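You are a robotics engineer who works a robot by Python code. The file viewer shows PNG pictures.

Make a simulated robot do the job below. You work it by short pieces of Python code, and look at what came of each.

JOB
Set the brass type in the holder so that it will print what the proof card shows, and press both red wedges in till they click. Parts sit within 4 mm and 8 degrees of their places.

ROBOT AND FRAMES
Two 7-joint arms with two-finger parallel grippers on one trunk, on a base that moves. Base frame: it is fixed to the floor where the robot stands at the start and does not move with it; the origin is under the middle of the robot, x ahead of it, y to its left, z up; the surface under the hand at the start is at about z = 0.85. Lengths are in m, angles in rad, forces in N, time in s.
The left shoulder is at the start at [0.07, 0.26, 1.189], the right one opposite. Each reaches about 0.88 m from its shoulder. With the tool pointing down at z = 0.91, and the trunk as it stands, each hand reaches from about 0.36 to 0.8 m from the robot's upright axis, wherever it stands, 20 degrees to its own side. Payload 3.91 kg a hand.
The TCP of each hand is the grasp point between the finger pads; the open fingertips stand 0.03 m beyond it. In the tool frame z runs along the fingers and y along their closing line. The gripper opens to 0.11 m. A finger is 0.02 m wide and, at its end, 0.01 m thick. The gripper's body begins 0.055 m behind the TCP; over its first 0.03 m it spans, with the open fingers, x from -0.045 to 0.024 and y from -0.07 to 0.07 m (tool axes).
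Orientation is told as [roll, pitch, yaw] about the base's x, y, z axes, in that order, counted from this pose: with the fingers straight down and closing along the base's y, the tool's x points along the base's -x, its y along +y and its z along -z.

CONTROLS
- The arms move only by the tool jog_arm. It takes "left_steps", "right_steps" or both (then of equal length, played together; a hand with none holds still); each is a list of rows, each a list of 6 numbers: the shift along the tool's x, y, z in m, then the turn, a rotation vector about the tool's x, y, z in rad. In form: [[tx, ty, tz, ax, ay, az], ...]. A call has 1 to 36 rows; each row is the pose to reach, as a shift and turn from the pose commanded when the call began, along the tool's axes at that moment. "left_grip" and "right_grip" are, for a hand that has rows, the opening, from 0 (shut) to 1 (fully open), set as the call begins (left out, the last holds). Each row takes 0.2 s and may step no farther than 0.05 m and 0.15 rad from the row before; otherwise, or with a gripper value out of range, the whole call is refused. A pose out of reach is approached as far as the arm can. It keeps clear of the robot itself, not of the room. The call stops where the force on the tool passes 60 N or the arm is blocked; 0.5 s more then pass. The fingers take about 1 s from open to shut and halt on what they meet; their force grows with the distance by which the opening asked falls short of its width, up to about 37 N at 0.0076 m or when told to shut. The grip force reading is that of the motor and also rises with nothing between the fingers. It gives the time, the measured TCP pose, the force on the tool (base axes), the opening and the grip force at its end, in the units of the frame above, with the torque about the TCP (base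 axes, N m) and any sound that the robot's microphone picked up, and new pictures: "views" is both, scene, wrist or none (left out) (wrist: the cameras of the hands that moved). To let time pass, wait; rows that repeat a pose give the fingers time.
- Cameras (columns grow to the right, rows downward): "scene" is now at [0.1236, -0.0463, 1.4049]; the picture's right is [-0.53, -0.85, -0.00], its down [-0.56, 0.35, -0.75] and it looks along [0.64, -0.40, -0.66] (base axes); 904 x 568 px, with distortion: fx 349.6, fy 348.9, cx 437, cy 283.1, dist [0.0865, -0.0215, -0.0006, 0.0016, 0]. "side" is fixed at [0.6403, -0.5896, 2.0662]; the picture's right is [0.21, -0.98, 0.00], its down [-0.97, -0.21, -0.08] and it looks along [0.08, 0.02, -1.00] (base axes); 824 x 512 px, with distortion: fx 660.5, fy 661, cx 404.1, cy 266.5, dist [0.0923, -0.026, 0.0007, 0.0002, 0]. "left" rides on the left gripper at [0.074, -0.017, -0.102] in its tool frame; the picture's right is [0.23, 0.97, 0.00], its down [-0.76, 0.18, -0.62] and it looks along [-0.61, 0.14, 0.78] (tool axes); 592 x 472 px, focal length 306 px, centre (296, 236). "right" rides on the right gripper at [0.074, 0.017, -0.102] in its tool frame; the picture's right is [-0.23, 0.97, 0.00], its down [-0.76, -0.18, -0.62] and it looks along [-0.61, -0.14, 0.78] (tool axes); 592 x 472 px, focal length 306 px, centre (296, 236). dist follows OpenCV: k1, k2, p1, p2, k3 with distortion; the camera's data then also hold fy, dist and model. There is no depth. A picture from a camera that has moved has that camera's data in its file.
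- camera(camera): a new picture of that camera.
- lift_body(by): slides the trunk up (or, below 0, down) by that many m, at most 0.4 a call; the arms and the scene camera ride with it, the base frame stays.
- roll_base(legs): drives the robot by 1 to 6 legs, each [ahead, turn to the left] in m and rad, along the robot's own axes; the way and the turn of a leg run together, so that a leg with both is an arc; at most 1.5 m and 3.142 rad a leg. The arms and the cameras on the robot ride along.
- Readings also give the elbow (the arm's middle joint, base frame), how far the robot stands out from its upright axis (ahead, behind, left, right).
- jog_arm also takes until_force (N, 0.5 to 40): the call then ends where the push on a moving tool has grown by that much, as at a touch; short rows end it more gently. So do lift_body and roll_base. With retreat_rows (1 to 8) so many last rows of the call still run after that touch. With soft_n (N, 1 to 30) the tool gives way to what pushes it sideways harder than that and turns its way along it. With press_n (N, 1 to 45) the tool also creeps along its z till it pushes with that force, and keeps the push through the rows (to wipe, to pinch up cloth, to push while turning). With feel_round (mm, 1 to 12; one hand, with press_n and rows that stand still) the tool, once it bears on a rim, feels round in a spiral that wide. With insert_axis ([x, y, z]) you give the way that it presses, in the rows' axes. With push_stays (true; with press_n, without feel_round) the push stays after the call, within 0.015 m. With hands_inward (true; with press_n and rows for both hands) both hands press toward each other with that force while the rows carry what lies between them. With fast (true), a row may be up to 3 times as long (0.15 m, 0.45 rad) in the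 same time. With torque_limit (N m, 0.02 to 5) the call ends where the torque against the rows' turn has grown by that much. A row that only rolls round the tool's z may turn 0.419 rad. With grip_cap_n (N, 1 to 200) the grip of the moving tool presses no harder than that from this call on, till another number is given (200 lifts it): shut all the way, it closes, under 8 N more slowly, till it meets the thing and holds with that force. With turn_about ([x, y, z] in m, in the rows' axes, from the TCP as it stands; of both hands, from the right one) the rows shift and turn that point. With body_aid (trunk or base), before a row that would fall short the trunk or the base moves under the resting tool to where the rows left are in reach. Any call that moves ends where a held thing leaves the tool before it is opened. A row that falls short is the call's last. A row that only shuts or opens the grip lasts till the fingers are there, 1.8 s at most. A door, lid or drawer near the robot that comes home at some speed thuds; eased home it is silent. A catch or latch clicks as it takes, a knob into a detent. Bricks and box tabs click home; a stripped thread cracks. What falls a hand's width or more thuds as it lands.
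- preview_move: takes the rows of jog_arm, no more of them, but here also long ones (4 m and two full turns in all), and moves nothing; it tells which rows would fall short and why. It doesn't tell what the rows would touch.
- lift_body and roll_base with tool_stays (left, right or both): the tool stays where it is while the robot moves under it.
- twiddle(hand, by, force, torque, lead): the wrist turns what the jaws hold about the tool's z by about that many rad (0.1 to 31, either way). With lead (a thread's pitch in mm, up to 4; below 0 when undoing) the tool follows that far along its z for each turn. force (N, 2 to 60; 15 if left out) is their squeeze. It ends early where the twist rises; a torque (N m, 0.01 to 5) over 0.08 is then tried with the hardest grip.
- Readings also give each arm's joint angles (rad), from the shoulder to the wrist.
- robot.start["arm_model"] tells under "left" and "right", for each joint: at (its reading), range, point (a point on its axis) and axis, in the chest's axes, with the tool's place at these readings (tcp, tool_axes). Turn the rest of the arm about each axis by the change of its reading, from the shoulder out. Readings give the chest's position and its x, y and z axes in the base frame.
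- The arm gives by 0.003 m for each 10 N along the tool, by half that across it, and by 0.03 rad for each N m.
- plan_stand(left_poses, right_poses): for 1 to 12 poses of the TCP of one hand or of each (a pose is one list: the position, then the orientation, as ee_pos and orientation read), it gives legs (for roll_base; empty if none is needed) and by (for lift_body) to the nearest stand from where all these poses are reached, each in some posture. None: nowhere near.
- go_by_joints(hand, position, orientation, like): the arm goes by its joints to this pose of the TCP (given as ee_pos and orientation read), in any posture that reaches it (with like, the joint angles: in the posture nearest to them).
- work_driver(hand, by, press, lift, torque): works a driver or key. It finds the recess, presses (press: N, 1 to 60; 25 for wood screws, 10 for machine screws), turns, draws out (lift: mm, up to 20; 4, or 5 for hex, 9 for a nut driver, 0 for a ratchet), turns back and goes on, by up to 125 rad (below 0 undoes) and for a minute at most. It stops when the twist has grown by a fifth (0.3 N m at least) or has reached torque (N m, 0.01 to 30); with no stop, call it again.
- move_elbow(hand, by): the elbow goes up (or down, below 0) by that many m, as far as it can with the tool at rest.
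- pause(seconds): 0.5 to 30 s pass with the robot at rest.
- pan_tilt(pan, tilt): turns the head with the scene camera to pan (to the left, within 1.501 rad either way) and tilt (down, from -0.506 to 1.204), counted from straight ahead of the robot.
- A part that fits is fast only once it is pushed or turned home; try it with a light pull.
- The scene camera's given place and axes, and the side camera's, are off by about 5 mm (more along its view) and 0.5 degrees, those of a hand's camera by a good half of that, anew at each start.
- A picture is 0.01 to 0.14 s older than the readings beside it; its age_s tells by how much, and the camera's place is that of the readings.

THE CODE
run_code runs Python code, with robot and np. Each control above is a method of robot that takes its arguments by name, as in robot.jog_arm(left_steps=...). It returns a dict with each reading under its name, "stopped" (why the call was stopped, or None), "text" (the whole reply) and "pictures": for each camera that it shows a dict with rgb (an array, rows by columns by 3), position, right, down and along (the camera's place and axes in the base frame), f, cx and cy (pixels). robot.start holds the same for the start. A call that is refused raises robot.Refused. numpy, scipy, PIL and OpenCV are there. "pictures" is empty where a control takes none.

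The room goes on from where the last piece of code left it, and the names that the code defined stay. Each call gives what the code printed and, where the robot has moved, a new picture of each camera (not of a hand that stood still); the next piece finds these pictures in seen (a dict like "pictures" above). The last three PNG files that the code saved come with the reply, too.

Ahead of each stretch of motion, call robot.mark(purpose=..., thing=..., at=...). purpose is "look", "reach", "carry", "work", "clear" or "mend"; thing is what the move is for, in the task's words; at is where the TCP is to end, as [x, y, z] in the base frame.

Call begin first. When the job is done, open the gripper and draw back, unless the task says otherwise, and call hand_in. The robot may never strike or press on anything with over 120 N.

Request:
begin()

```text
The code runs in /workdir/runs/start0.
t: 0.0
left_ee_pos: [0.3172, -0.0093, 1.1819]
left_orientation: [0.001, 0.0, 0.001]
left_ft_force: [-0.1, -0.5, 0.2]
left_moment: [-0.01, 0.01, -0.01]
left_grip_width: 0.11
left_grasp_force: 0.1
left_joint angles: [2.381, 0.042, -1.497, 2.032, -1.22, 0.752, -2.55]
left_elbow: [0.3273, 0.2446, 1.4643]
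right_ee_pos: [0.3537, -0.4466, 1.1367]
right_orientation: [-0.001, 0.0, 0.0]
right_ft_force: [0.1, -0.7, -0.6]
right_moment: [0.01, 0.0, -0.01]
right_grip_width: 0.1099
right_grasp_force: 0.1
right_joint angles: [-0.091, 2.297, 0.262, 2.21, -1.176, 0.635, 2.475]
right_elbow: [0.1229, -0.5383, 1.4404]
trunk travel left (down, up): [-0.699, 0.241]
robot x, y, heading: [-0.0011, 0.004, -0.001]
stands out: [0.41, 0.284, 0.323, 0.622]
chest position: [0.0008, 0.0003, 1.1888]
chest axes: [[1.0, 0.0, -0.0001], [0.0, 1.0, 0.0002], [0.0001, -0.0002, 1.0]]
head pan, tilt: [-0.56, 0.724]
at 0 s; pictures: scene, right, left, side
```

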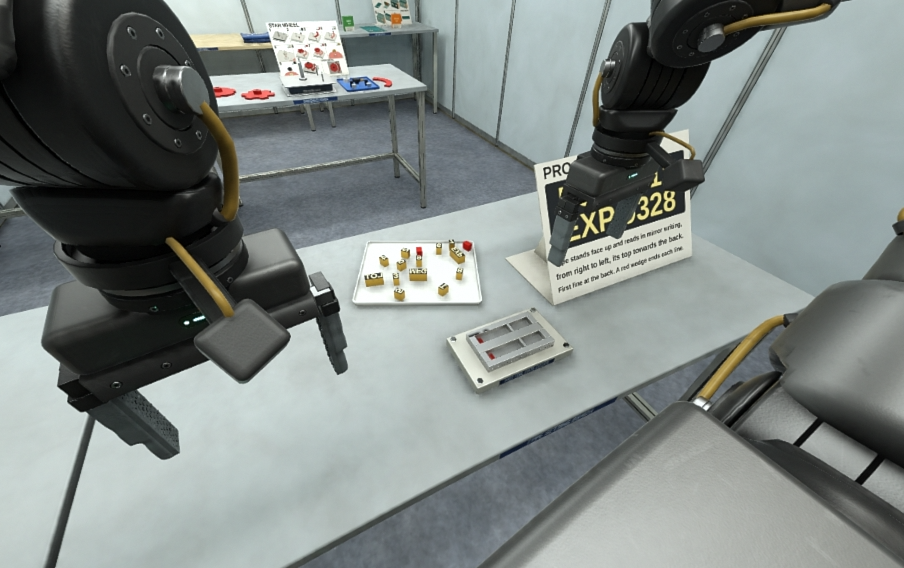

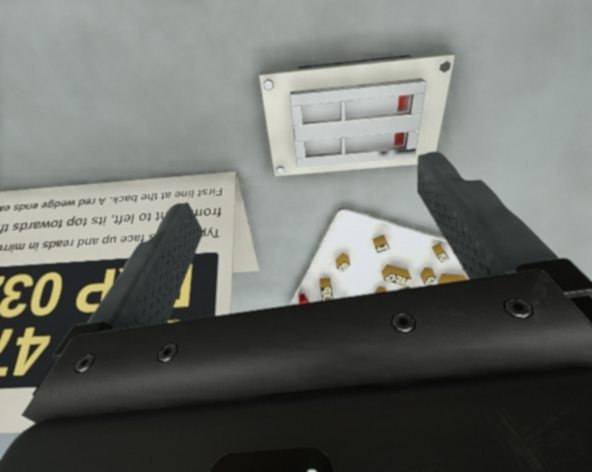

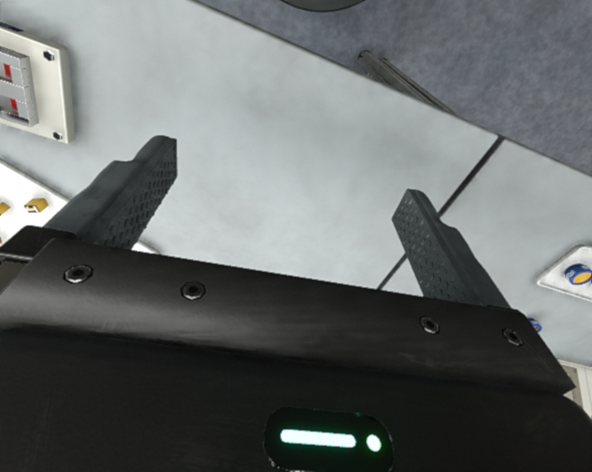

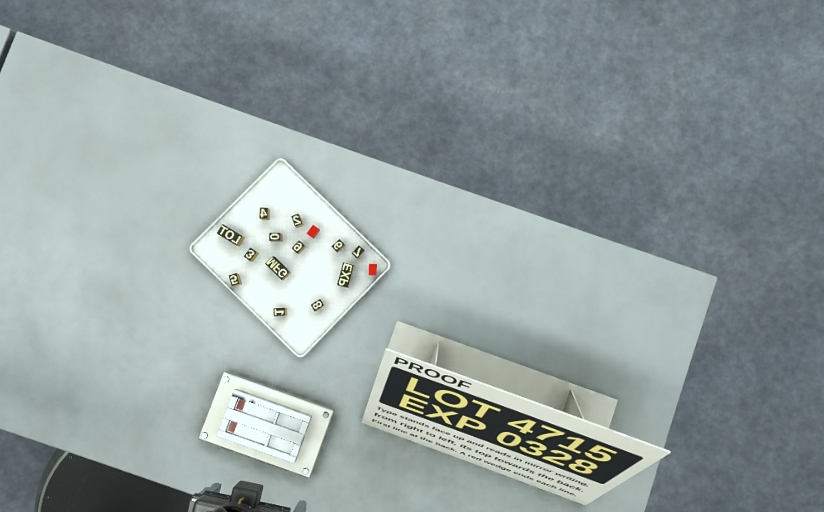

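```python
import cv2
from PIL import Image
print(robot.start.keys())
P=robot.start['pictures']
for k,v in P.items():
    print(k,{a:(b if a!='rgb' else b.shape) for a,b in v.items()})
def crop(p,box,s,name):
    im=Image.fromarray(p['rgb'] if isinstance(p,dict) else p).crop(box)
    im=im.resize((int(im.width*s),int(im.height*s)),Image.LANCZOS); im.save(name)
crop(P['side'],(180,150,400,370),5,'a.png')
crop(P['side'],(185,360,345,490),7,'b.png')
crop(P['scene'],(340,220,600,400),5,'c.png')
print(robot.start['arm_model'])
```

```text
dict_keys(['stopped', 'text', 't', 'left_ee_pos', 'left_orientation', 'left_ft_force', 'left_moment', 'left_grip_width', 'left_grasp_force', 'left_joint angles', 'left_elbow', 'right_ee_pos', 'right_orientation', 'right_ft_force', 'right_moment', 'right_grip_width', 'right_grasp_force', 'right_joint angles', 'right_elbow', 'trunk travel left (down, up)', 'robot x, y, heading', 'stands out', 'chest position', 'chest axes', 'head pan, tilt', 'pictures', 'arm_model'])
scene {'position': array([ 0.1236, -0.0463,  1.4049]), 'right': array([-5.310e-01, -8.474e-01, -1.000e-04]), 'down': array([-0.5611,  0.3517, -0.7493]), 'along': array([ 0.635 , -0.3978, -0.6622]), 'f': 349.6, 'cx': 437.0, 'cy': 283.1, 'fy': 348.9, 'dist': array([ 0.0865, -0.0215, -0.0006,  0.0016,  0.    ]), 'model': 'radial', 'age_s': 0.071, 'rgb': (568, 904, 3)}
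right {'position': array([ 0.28 , -0.429,  1.238]), 'right': array([ 2.270e-01,  9.739e-01, -2.000e-04]), 'down': array([ 0.762 , -0.1774,  0.6227]), 'along': array([ 0.6064, -0.1414, -0.7825]), 'f': 306.1, 'cx': 296.0, 'cy': 236.0, 'age_s': 0.066, 'rgb': (472, 592, 3)}
left {'position': array([ 0.2427, -0.026 ,  1.2835]), 'right': array([-2.267e-01,  9.739e-01, -2.000e-04]), 'down': array([0.7616, 0.1774, 0.6233]), 'along': array([ 0.6071,  0.1411, -0.782 ]), 'f': 306.1, 'cx': 296.0, 'cy': 236.0, 'age_s': 0.071, 'rgb': (472, 592, 3)}
side {'position': array([ 0.6403, -0.5896,  2.0662]), 'right': array([ 0.2091, -0.9779,  0.    ]), 'down': array([-0.9747, -0.2084, -0.0812]), 'along': array([ 0.0794,  0.017 , -0.9967]), 'f': 660.5, 'cx': 404.1, 'cy': 266.5, 'fy': 661.0, 'dist': array([ 0.0923, -0.026 ,  0.0007,  0.0002,  0.    ]), 'model': 'radial', 'age_s': 0.068, 'rgb': (512, 824, 3)}
{'left': {'at': [2.38045, 0.04119, -1.49784, 2.03191, -1.22068, 0.75206, -2.54993], 'range': [[-1.15192, 2.96706], [-0.40143, 2.56563], [-2.56563, 2.56563], [0.03491, 2.51327], [-1.46608, 1.46608], [-2.00713, 2.00713], [-3.00197, 3.00197]], 'point': [[0.0699, 0.188, 0.0], [0.0699, 0.2604, 0.0], [0.1481, 0.2651, 0.0822], [0.3299, 0.2451, 0.2763], [0.2724, 0.0211, 0.2394], [0.3164, -0.0084, 0.1828], [0.3164, -0.0084, 0.1278]], 'axis': [[0.0, -1.0, 0.0002], [-0.7241, 0.0001, 0.6897], [-0.6891, -0.0413, -0.7235], [0.7242, -0.073, -0.6857], [-0.6062, 0.4064, -0.6836], [0.557, 0.8305, -0.0002], [-0.0003, 0.0005, 1.0]], 'slides': [False, False, False, False, False, False, False], 'tcp': [0.3165, -0.0085, -0.0072], 'tool_axes': [[-1.0, -0.0009, -0.0003], [-0.0009, 1.0, -0.0005], [0.0003, -0.0005, -1.0]]}, 'right': {'at': [-0.08988, 2.29668, 0.2625, 2.21046, -1.17635, 0.63617, 2.4754], 'range': [[-1.15192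, 2.96706], [-0.40143, 2.56563], [-2.56563, 2.56563], [0.03491, 2.51327], [-1.46608, 1.46608], [-2.00713, 2.00713], [-3.00197, 3.00197]], 'point': [[0.0699, -0.1875, 0.0001], [0.0699, -0.2599, 0.0001], [0.0766, -0.3448, 0.0752], [0.1227, -0.5375, 0.2537], [0.3164, -0.4173, 0.2003], [0.3527, -0.4458, 0.138], [0.3527, -0.4458, 0.083]], 'axis': [[0.0, -1.0, 0.0002], [-0.996, 0.0, 0.0897], [0.0595, -0.7478, 0.6612], [-0.1937, 0.6412, 0.7425], [0.6323, -0.4971, 0.5942], [0.6181, 0.7861, 0.0], [0.0001, -0.0001, -1.0]], 'slides': [False, False, False, False, False, False, False], 'tcp': [0.3527, -0.4458, -0.052], 'tool_axes': [[-1.0, 0.0002, -0.0001], [0.0002, 1.0, -0.0001], [0.0001, -0.0001, -1.0]]}}
at 0 s; pictures: a.png, b.png, c.png
```

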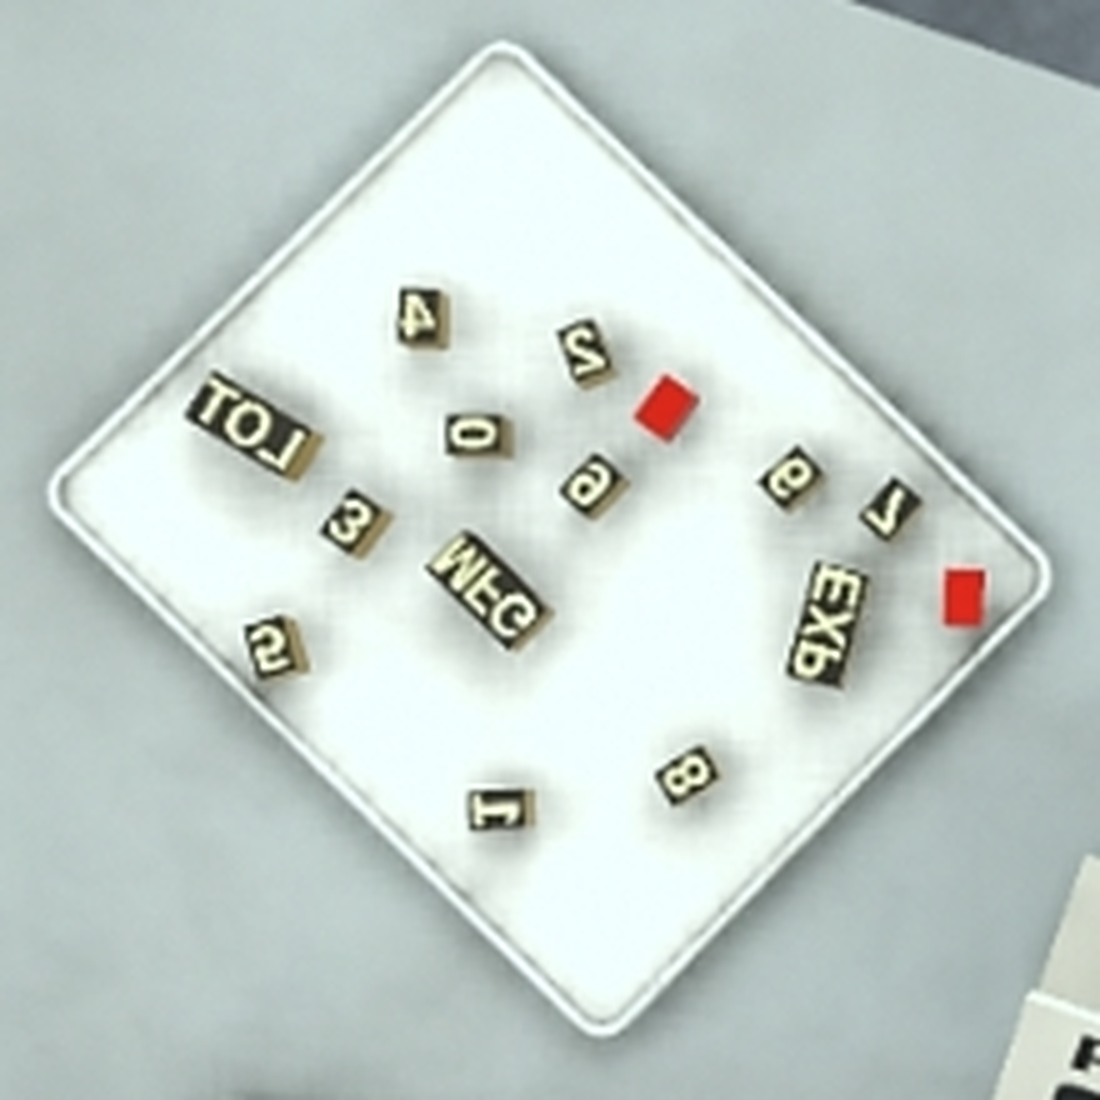

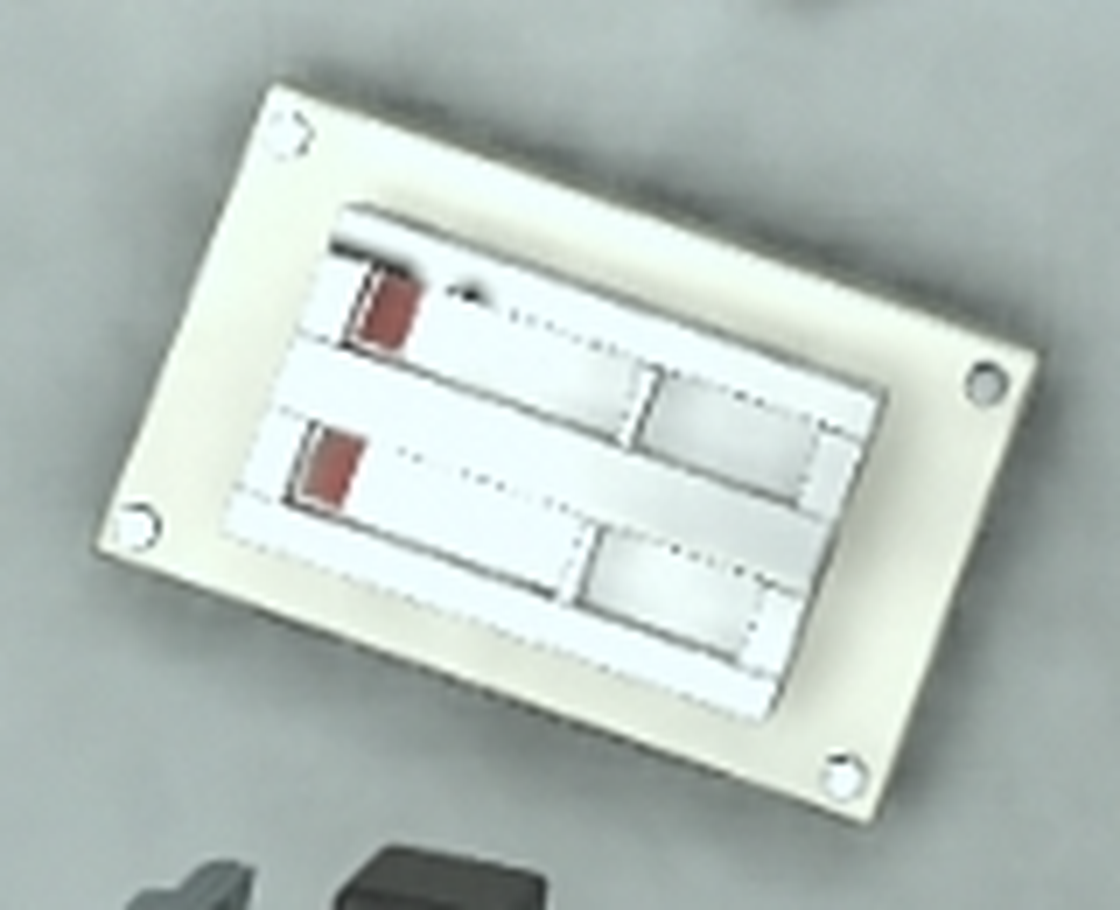

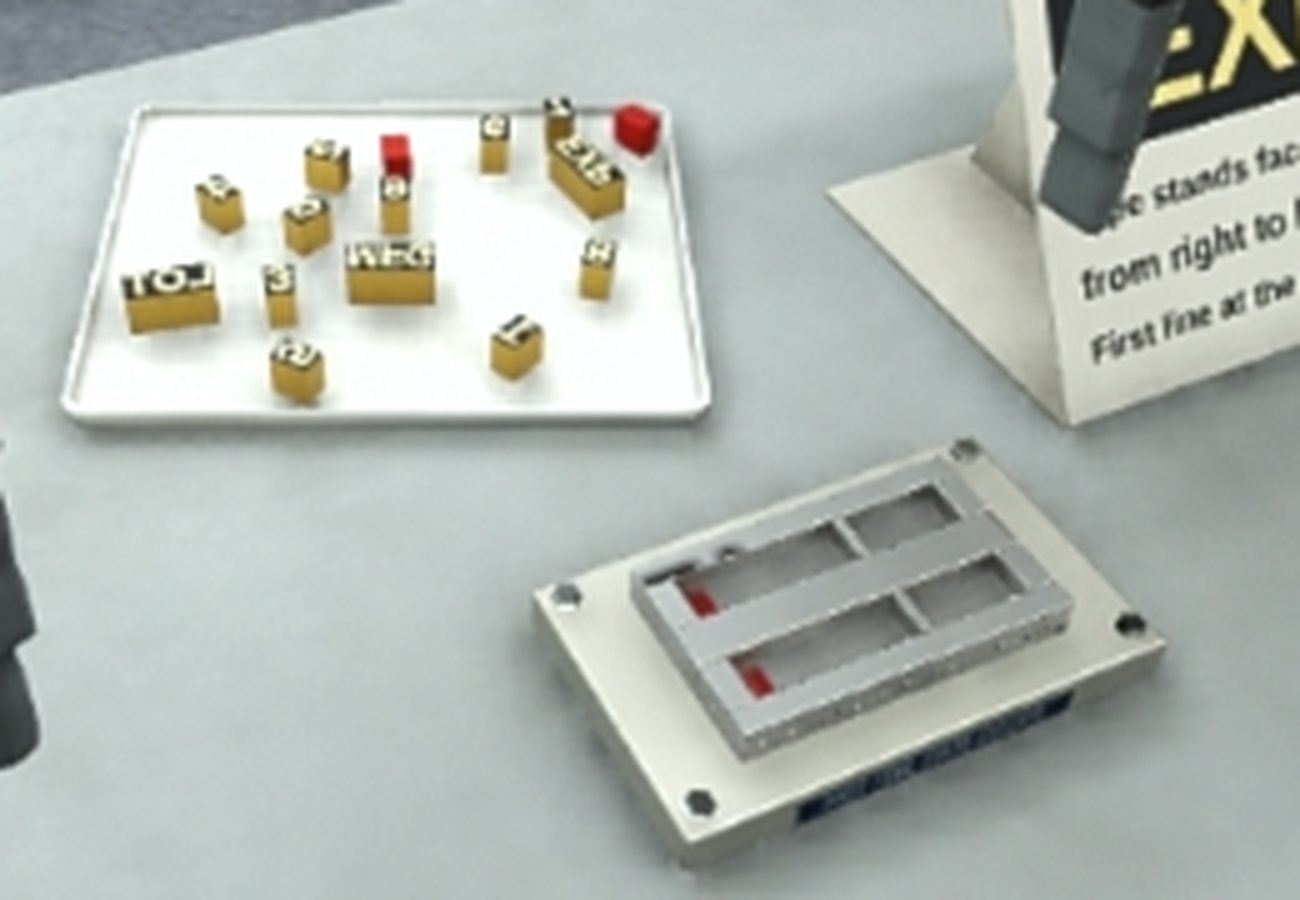

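```python
def avg(cam,n=6):
    ims=[]
    for i in range(n):
        r=robot.camera(camera=cam); p=r['pictures'][cam]; ims.append(p['rgb'].astype(float))
    p=dict(p); p['std']=np.std(ims,0).mean(); p['rgb']=np.clip(np.mean(ims,0),0,255).round().astype(np.uint8); return p
A={c:avg(c) for c in ['side','scene','right','left']}
print({c:A[c]['std'] for c in A})
crop(A['side'],(350,310,690,512),4,'a.png')
crop(A['right'],(240,40,480,320),4.5,'b.png')
crop(A['scene'],(500,120,720,320),5,'c.png')
```

```text
{'side': np.float64(0.6595447365916196), 'scene': np.float64(0.6712397530723377), 'right': np.float64(4.021715902610013), 'left': np.float64(4.77639125997517)}
at 0 s; pictures: a.png, b.png, c.png
```

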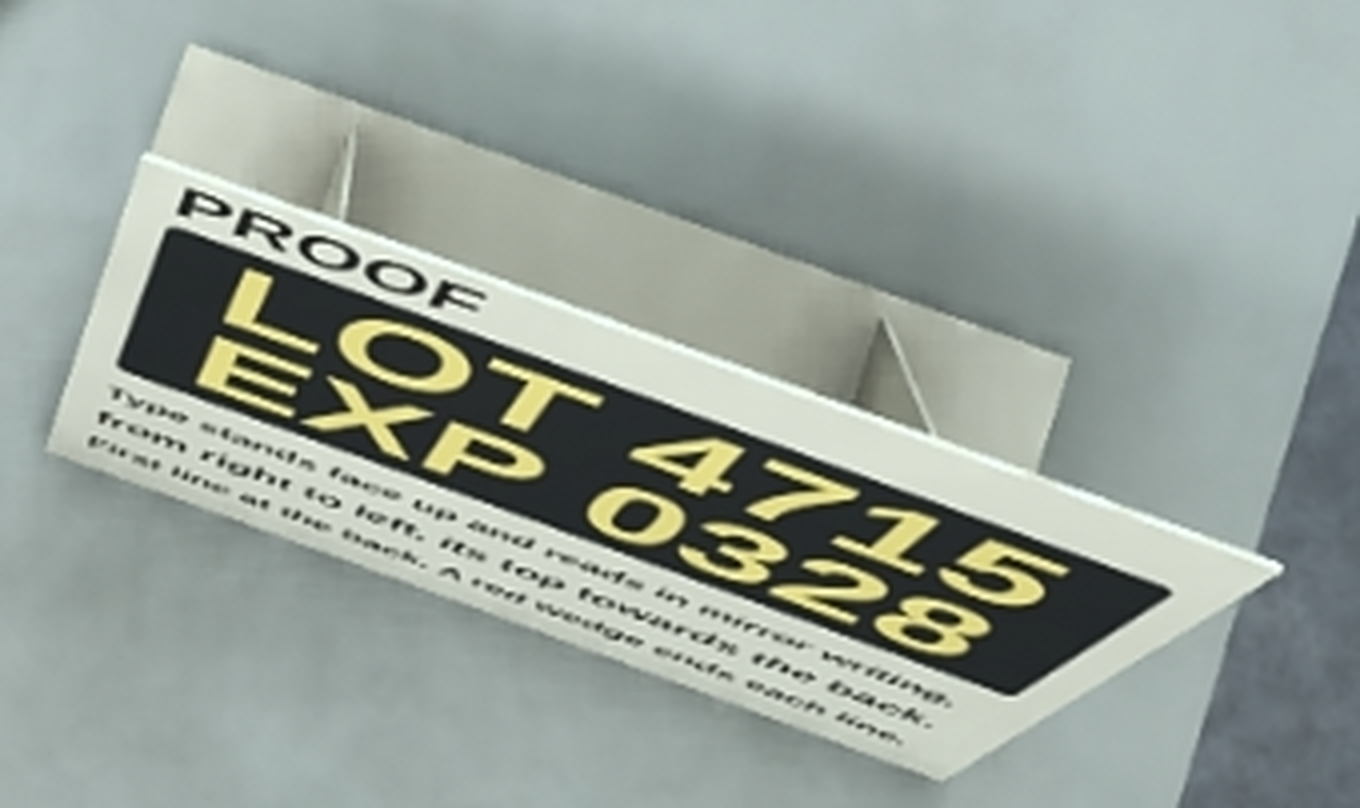

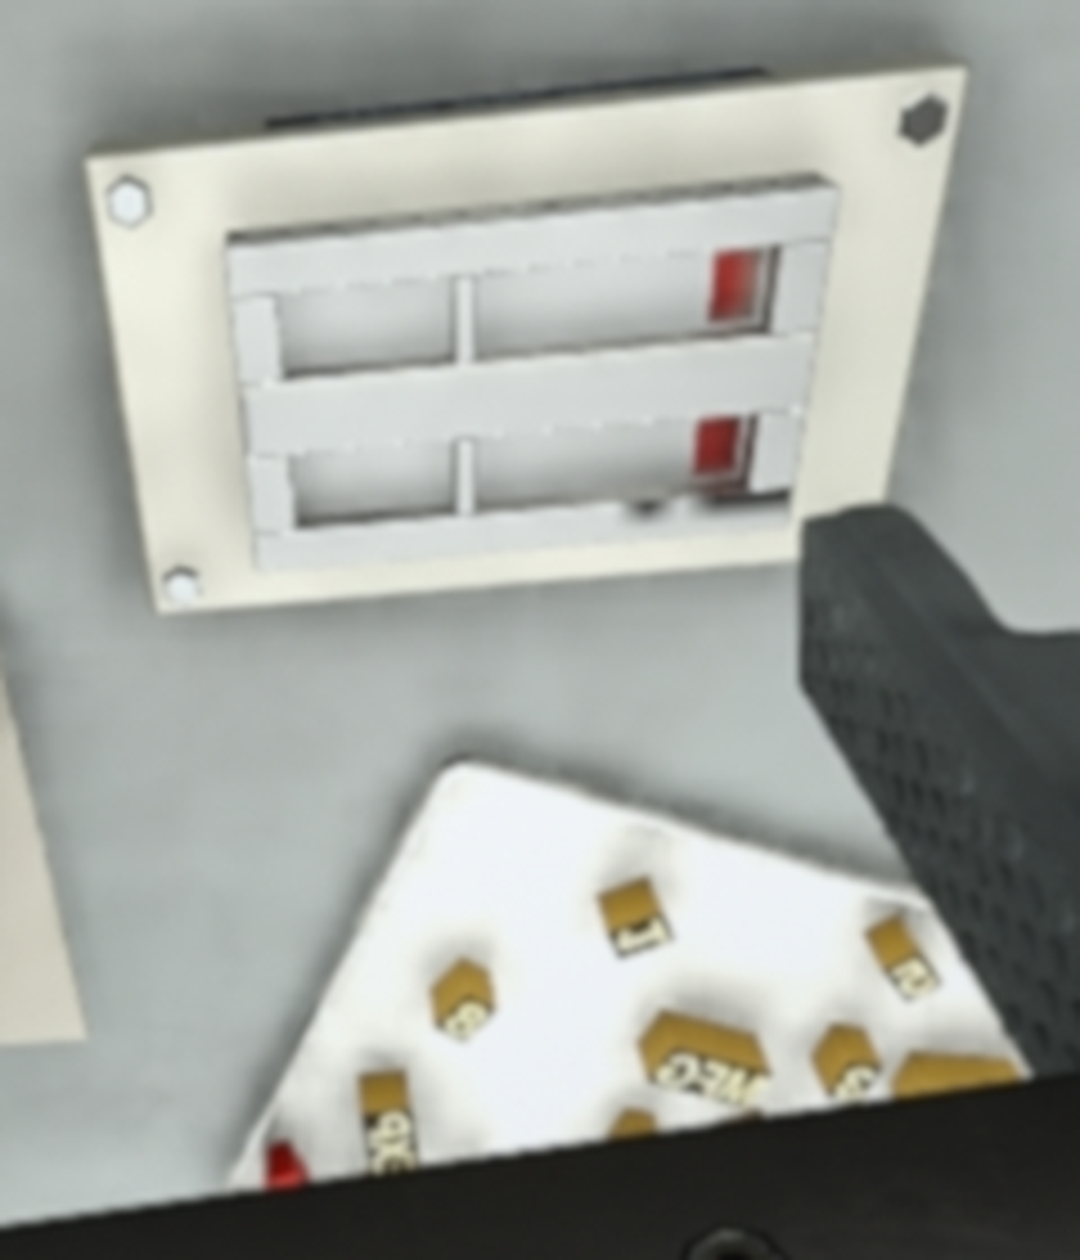

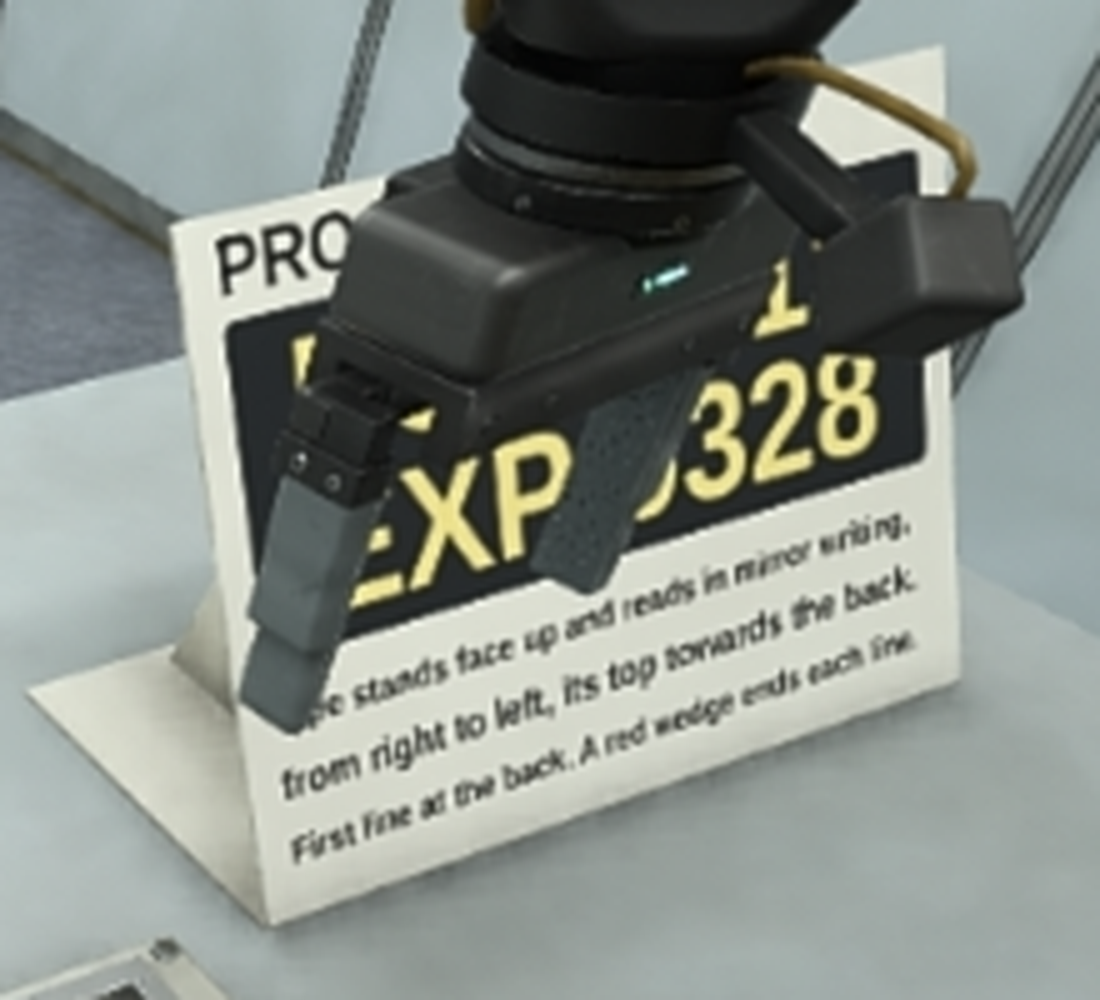

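```python
from scipy.spatial.transform import Rotation as Rot
from scipy.optimize import least_squares
def camR(p): return np.array([p['right'],p['down'],p['along']]).T
def ray(p,uv):
    uv=np.atleast_2d(np.array(uv,float))
    K=np.array([[p['f'],0,p['cx']],[0,p.get('fy',p['f']),p['cy']],[0,0,1]])
    n=cv2.undistortPoints(uv.reshape(-1,1,2),K,np.array(p.get('dist',np.zeros(5)),float)).reshape(-1,2)
    d=np.c_[n,np.ones(len(n))]@camR(p).T
    return d/np.linalg.norm(d,axis=1,keepdims=True)
def proj(p,X):
    X=np.atleast_2d(np.array(X,float)); c=(X-p['position'])@camR(p)
    x=c[:,0]/c[:,2]; y=c[:,1]/c[:,2]
    if 'dist' in p:
        k1,k2,p1,p2,k3=p['dist']; r2=x*x+y*y; g=1+k1*r2+k2*r2**2+k3*r2**3
        x,y=x*g+2*p1*x*y+p2*(r2+2*x*x), y*g+p1*(r2+2*y*y)+2*p2*x*y
    return np.c_[p['f']*x+p['cx'],p.get('fy',p['f'])*y+p['cy']]
def onz(p,uv,z):
    d=ray(p,uv); return p['position']+d*((z-p['position'][2])/d[:,2:3])
def tri(obs):
    M=np.zeros((3,3));b=np.zeros(3)
    for p,uv in obs:
        d=ray(p,uv)[0];Q=np.eye(3)-np.outer(d,d);M+=Q;b+=Q@p['position']
    X=np.linalg.solve(M,b)
    return X,[np.round(proj(p,X)[0]-uv,2) for p,uv in obs]
np.set_printoptions(precision=4,suppress=True,linewidth=150)
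sb=lambda x,y:np.array([185+x/7,360+y/7]); sc=lambda x,y:np.array([340+x/5,220+y/5]); rr=lambda x,y:np.array([240+x/4.5,40+y/4.5]); sa=lambda x,y:np.array([180+x/5,150+y/5])
S,C,R0,L0=A['side'],A['scene'],A['right'],A['left']
print('boltBR',tri([(S,sb(985,382)),(C,sc(963,448)),(R0,rr(180,585))]))
print('boltFL',tri([(S,sb(135,527)),(C,sc(701,801)),(R0,rr(922,120))]))
print('boltFR',tri([(S,sb(843,777)),(C,sc(1130,624)),(R0,rr(128,200))]))
print('boltBL',tri([(S,sb(288,133)),(C,sc(566,596))]))
print('frameFL',tri([(S,sb(222,535)),(C,sc(745,738)),(R0,rr(838,186))]))
print('frameFR',tri([(S,sb(765,722)),(C,sc(1072,600)),(R0,rr(226,246))]))
print('frameBR',tri([(S,sb(882,395)),(C,sc(940,458)),(R0,rr(259,570))]))
for n,a,b in [('4',(420,315),(217,188)),('2',(583,350),(326,153)),('0',(473,433),(307,211)),('1',(497,809),(516,332)),('8',(685,776),(600,253)),('5',(270,648),(296,355)),('3',(351,521),(279,279)),('7',(890,508),(559,108)),('LOT',(247,423),(170,280)),('EXP',(827,624),(587,160)),('w1',(664,407),(396,144)),('w2',(964,597),(637,115))]:
    print(n,tri([(S,sa(*a)),(C,sc(*b))]))
def ortho(p,ctr,z,half,res,yaw=0):
    # top view: up = direction yaw, right = yaw-90deg
    hx,hy=(half,half) if np.isscalar(half) else half
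    nx,ny=int(round(2*hx/res)),int(round(2*hy/res))
    u=(np.arange(nx)+.5)*res-hx; v=hy-(np.arange(ny)+.5)*res
    U,V=np.meshgrid(u,v); up=np.array([np.cos(yaw),np.sin(yaw)]); rt=np.array([np.sin(yaw),-np.cos(yaw)])
    X=np.c_[ctr[0]+U.ravel()*rt[0]+V.ravel()*up[0],ctr[1]+U.ravel()*rt[1]+V.ravel()*up[1],np.full(U.size,z)]
    q=(proj(p,X)-.5).astype(np.float32)
    return cv2.remap(p['rgb'],q[:,0].reshape(ny,nx),q[:,1].reshape(ny,nx),cv2.INTER_CUBIC)
crop(L0,(0,10,120,240),5,'a.png')
```

```text
boltBR (array([ 0.4509, -0.4887,  0.877 ]), [array([ 0.02, -0.44]), array([1.07, 0.48]), array([1.02, 0.84])])
boltFL (array([ 0.3741, -0.2911,  0.8792]), [array([ 0.41, -0.14]), array([0.23, 0.14]), array([ 0.92, -0.06])])
boltFR (array([ 0.3503, -0.4753,  0.878 ]), [array([-0.24, -0.38]), array([1.12, 0.55]), array([0.65, 1.33])])
boltBL (array([ 0.4748, -0.3033,  0.8767]), [array([-0.1 , -0.11]), array([0.12, 0.02])])
frameFL (array([ 0.3799, -0.3142,  0.8916]), [array([-0.15, -0.69]), array([ 0.62, -0.01]), array([ 0.34, -0.52])])
frameFR (array([ 0.3626, -0.4544,  0.8919]), [array([-0.53, -0.49]), array([1.21, 0.73]), array([0.19, 1.7 ])])
frameBR (array([ 0.4444, -0.4652,  0.8903]), [array([-0.19, -0.29]), array([0.48, 0.27]), array([0.16, 0.45])])
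4 (array([ 0.7772, -0.3008,  0.8798]), [array([-0.4 , -0.38]), array([0.37, 0.08])])
2 (array([ 0.7771, -0.361 ,  0.8781]), [array([-0.21, -0.21]), array([0.18, 0.03])])
0 (array([ 0.739 , -0.3296,  0.8791]), [array([-0.03, -0.02]), array([ 0.01, -0.  ])])
1 (array([ 0.6095, -0.368 ,  0.88  ]), [array([-0.29, -0.34]), array([0.33, 0.06])])
8 (array([ 0.6347, -0.4311,  0.8808]), [array([-0.21, -0.25]), array([0.23, 0.04])])
5 (array([ 0.6484, -0.2767,  0.8804]), [array([-0.08, -0.06]), array([0.06, 0.01])])
3 (array([ 0.6988, -0.2943,  0.8803]), [array([-0.13, -0.12]), array([0.11, 0.02])])
7 (array([ 0.7443, -0.4818,  0.8805]), [array([-0.31, -0.38]), array([0.32, 0.05])])
LOT (array([ 0.7252, -0.2507,  0.8805]), [array([0.14, 0.14]), array([-0.17, -0.04])])
EXP (array([ 0.6988, -0.4684,  0.8804]), [array([-0.38, -0.49]), array([0.42, 0.07])])
w1 (array([ 0.763 , -0.3941,  0.8796]), [array([-0.29, -0.31]), array([0.27, 0.05])])
w2 (array([ 0.7189, -0.5142,  0.8789]), [array([-0.46, -0.62]), array([0.52, 0.08])])
at 0 s; pictures: a.png
```

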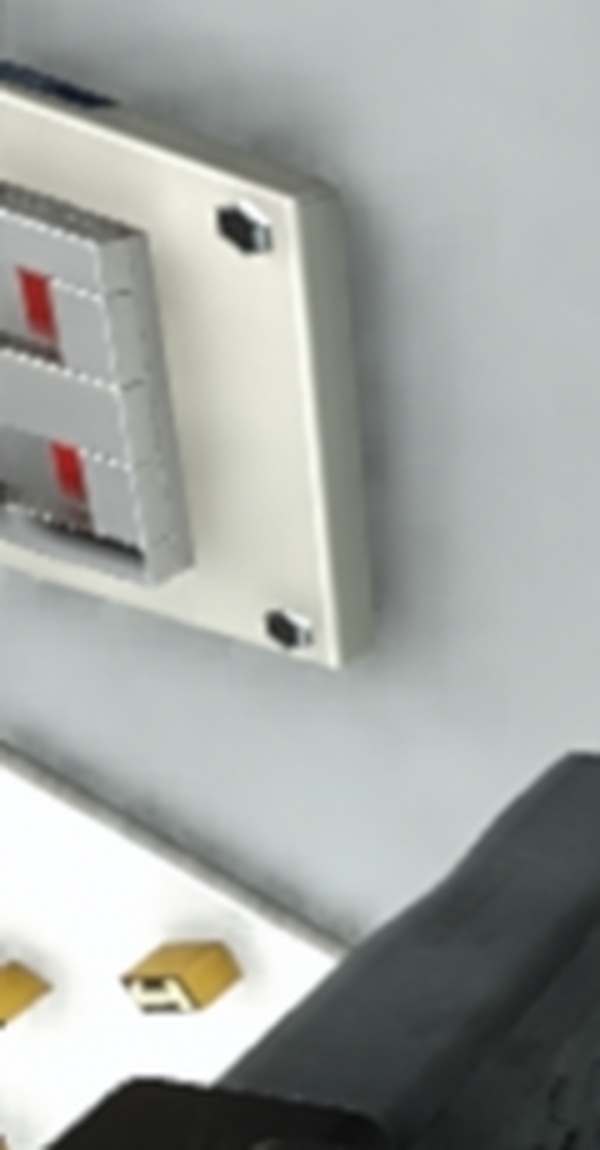

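```python
from PIL import ImageDraw
def grid(im,half,res,step=0.01):
    hx,hy=(half,half) if np.isscalar(half) else half
    im=Image.fromarray(im);d=ImageDraw.Draw(im)
    for k in range(-40,41):
        x=(hx+k*step)/res;y=(hy-k*step)/res
        if 0<=x<im.width: d.line([(x,0),(x,10)],fill=(255,0,0)); d.text((x+2,10),'%d'%round(k*step*1000),fill=(255,0,0))
        if 0<=y<im.height: d.line([(0,y),(10,y)],fill=(255,0,0)); d.text((12,y-5),'%d'%round(k*step*1000),fill=(255,0,0))
        for j in range(-40,41):
            y=(hy-j*step)/res
            if 0<=x<im.width and 0<=y<im.height: d.ellipse([x-1,y-1,x+1,y+1],fill=(0,0,255))
    return im
hyaw=np.arctan2(-0.4887+0.4753-0.3033+0.2911,0.4509-0.3503+0.4748-0.3741); print(hyaw, np.arctan2(-(0.4748-0.4509+0.3741-0.3503),(0.4887-0.3033+0.4753-0.2911)))
hyaw=-0.128;HC=np.array([0.4123,-0.3897])
grid(ortho(R0,HC,0.891,(0.09,0.06),0.00015,hyaw),(0.09,0.06),0.00015).save('a.png')
grid(ortho(C,HC,0.891,(0.09,0.06),0.00015,hyaw),(0.09,0.06),0.00015).save('b.png')
grid(ortho(S,(0.70,-0.38),0.880,(0.17,0.12),0.00025,0),(0.17,0.12),0.00025,0.02).save('c.png')
```

```text
-0.12649435558607797 -0.1283489822958642
at 0 s; pictures: a.png, b.png, c.png
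```

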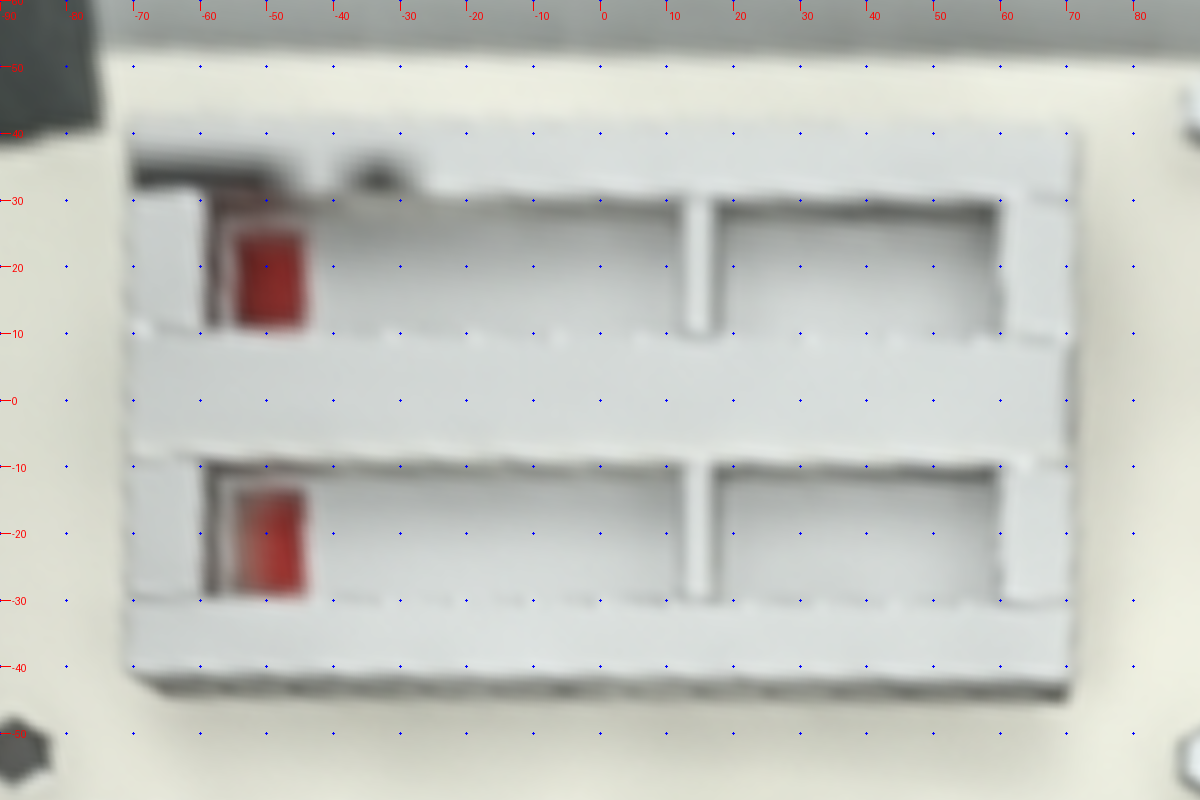

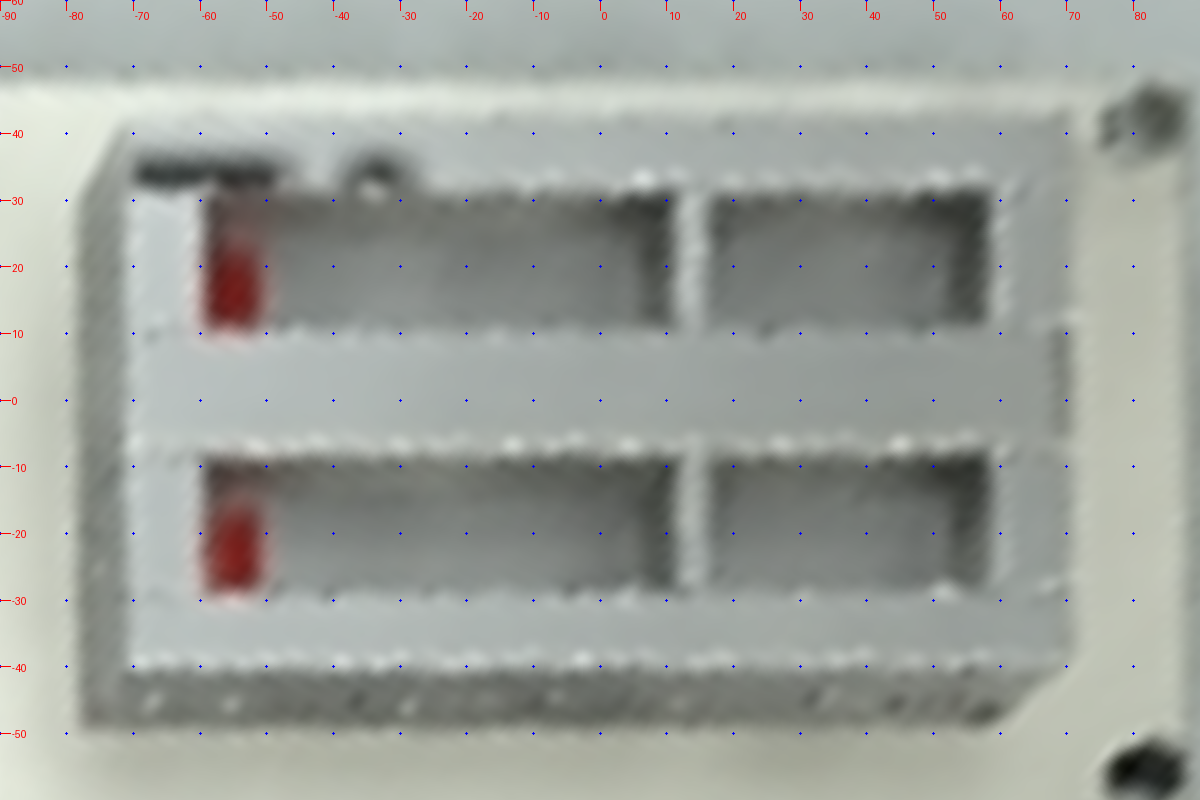

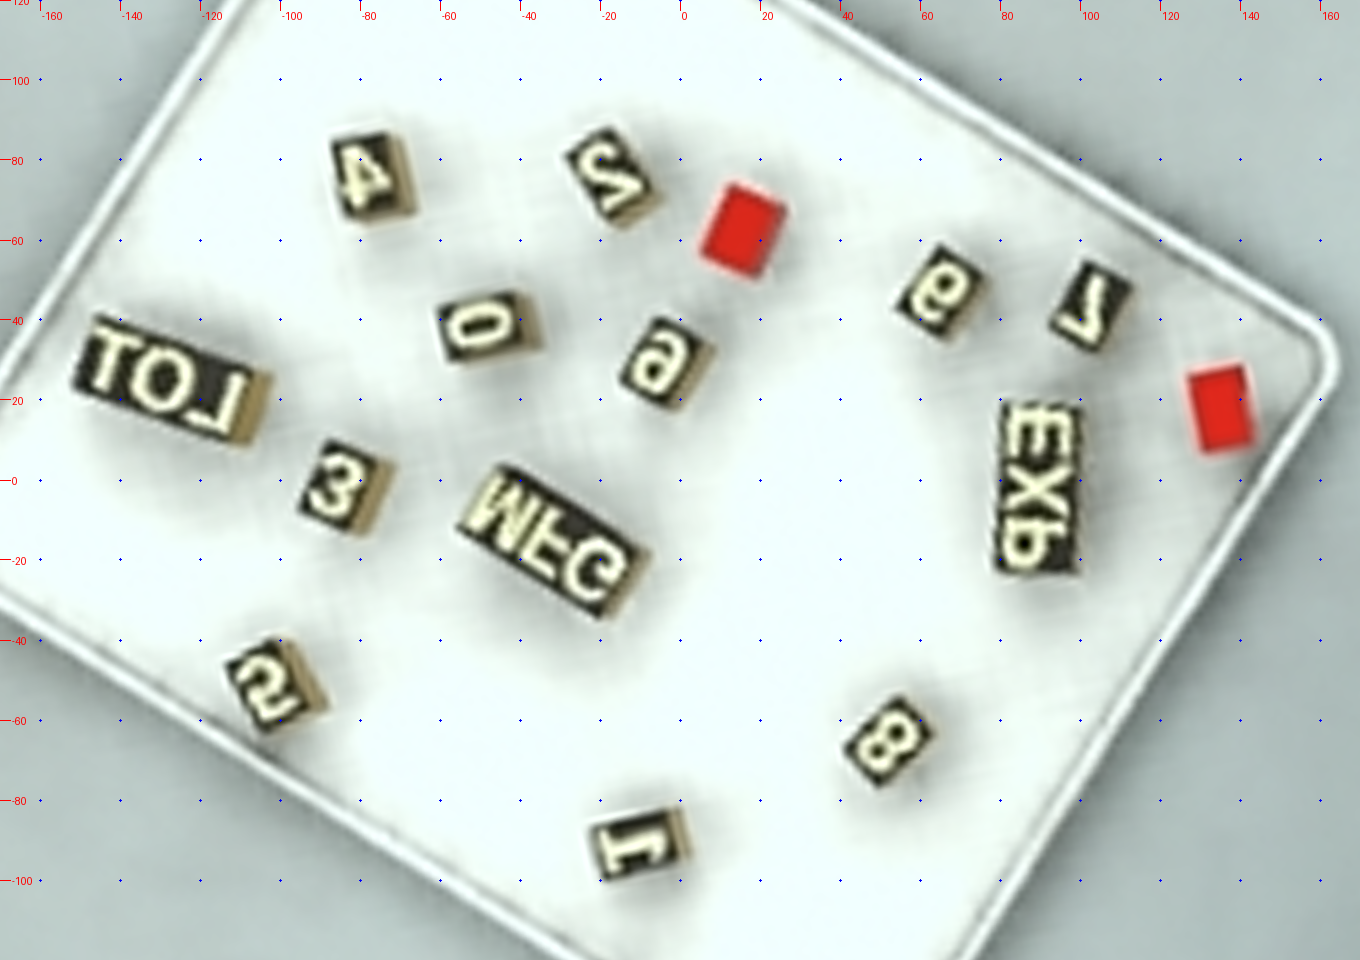

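```python
o2w=lambda u,v:np.array([0.70+(480-v)*0.00025,-0.38-(u-680)*0.00025])
D=np.radians
T={'LOT':[*o2w(163,378),D(-19.4)],'4':[*o2w(365,175),D(8)],'7':[*o2w(1091,306),D(150)],'1':[*o2w(634,845),D(-77)],'5':[*o2w(268,686),D(-150)],
'EXP':[*o2w(1039,488),D(87)],'0':[*o2w(481,327),D(-76)],'3':[*o2w(340,486),D(155)],'2':[*o2w(607,175),D(30)],'8':[*o2w(889,741),D(-46)],
'w1':[*o2w(742,230),D(-25)],'w2':[*o2w(1221,409),D(10)],'a':[*o2w(662,362),D(-33)],'b':[*o2w(940,292),D(-36)],'MFG':[*o2w(549,541),D(148)]}
def sheet(p,names,z=0.880,TT=None,res=0.0002,cols=5,flip=True):
    TT=TT or T; ims=[]
    for n in names:
        im=ortho(p,TT[n][:2],z,(0.026,0.02),res,TT[n][2])
        if flip: im=im[:,::-1]
        im=Image.fromarray(im.copy());d=ImageDraw.Draw(im);d.text((3,3),n,fill=(255,0,0))
        w=0.021 if len(n)==3 else 0.007
        d.rectangle([(0.026-w)/res,0.01/res,(0.026+w)/res,0.03/res],outline=(0,160,255))
        ims.append(np.array(im))
    while len(ims)%cols: ims.append(ims[0]*0)
    return Image.fromarray(np.vstack([np.hstack(ims[i:i+cols]) for i in range(0,len(ims),cols)]))
sheet(S,list(T)).save('a.png'); sheet(C,list(T)).save('b.png')
# card and table
print('card TL',tri([(S,(350+143/4,310+155/4)),(C,(500+172/5,120+223/5))]))
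print('card BL',tri([(S,(350+47/4,310+450/4)),(C,(500+272/5,120+925/5))]))
print('card foot',tri([(S,(350+190/4,310+44/4)),(C,(500+27/5,120+691/5))]))
print('card TR',tri([(S,(350+1282/4,310+567/4)),(C,(500+942/5,120+46/5))]))
print('table front',onz(C,[(285,567),(500,453),(760,327)],0.852),onz(S,[(0,429),(190,493)],0.852))
print('tray',onz(S,[sa(503,35),sa(1058,577),sa(600,1043),sa(42,495)],0.86))
import glob; print(glob.glob('/usr/share/fonts/**/*.ttf',recursive=True)[:20])
```

```text
card TL (array([ 0.5968, -0.5712,  1.1162]), [array([-0.64, -1.07]), array([0.93, 0.06])])
card BL (array([ 0.4483, -0.5526,  0.8601]), [array([-0.35, -0.72]), array([0.69, 0.1 ])])
card foot (array([ 0.6377, -0.5771,  0.856 ]), [array([-0.41, -0.64]), array([0.54, 0.07])])
card TR (array([ 0.5443, -0.9859,  1.1158]), [array([-0.91, -2.01]), array([ 1.57, -0.22])])
table front [[ 0.3109  0.0542  0.852 ]
 [ 0.272  -0.2519  0.852 ]
 [ 0.2004 -0.852   0.852 ]] [[ 0.3104  0.0635  0.852 ]
 [ 0.2671 -0.2836  0.852 ]]
tray [[ 0.8871 -0.3035  0.86  ]
 [ 0.7336 -0.5462  0.86  ]
 [ 0.5342 -0.4202  0.86  ]
 [ 0.6856 -0.1786  0.86  ]]
[]
at 0 s; pictures: a.png, b.png
```

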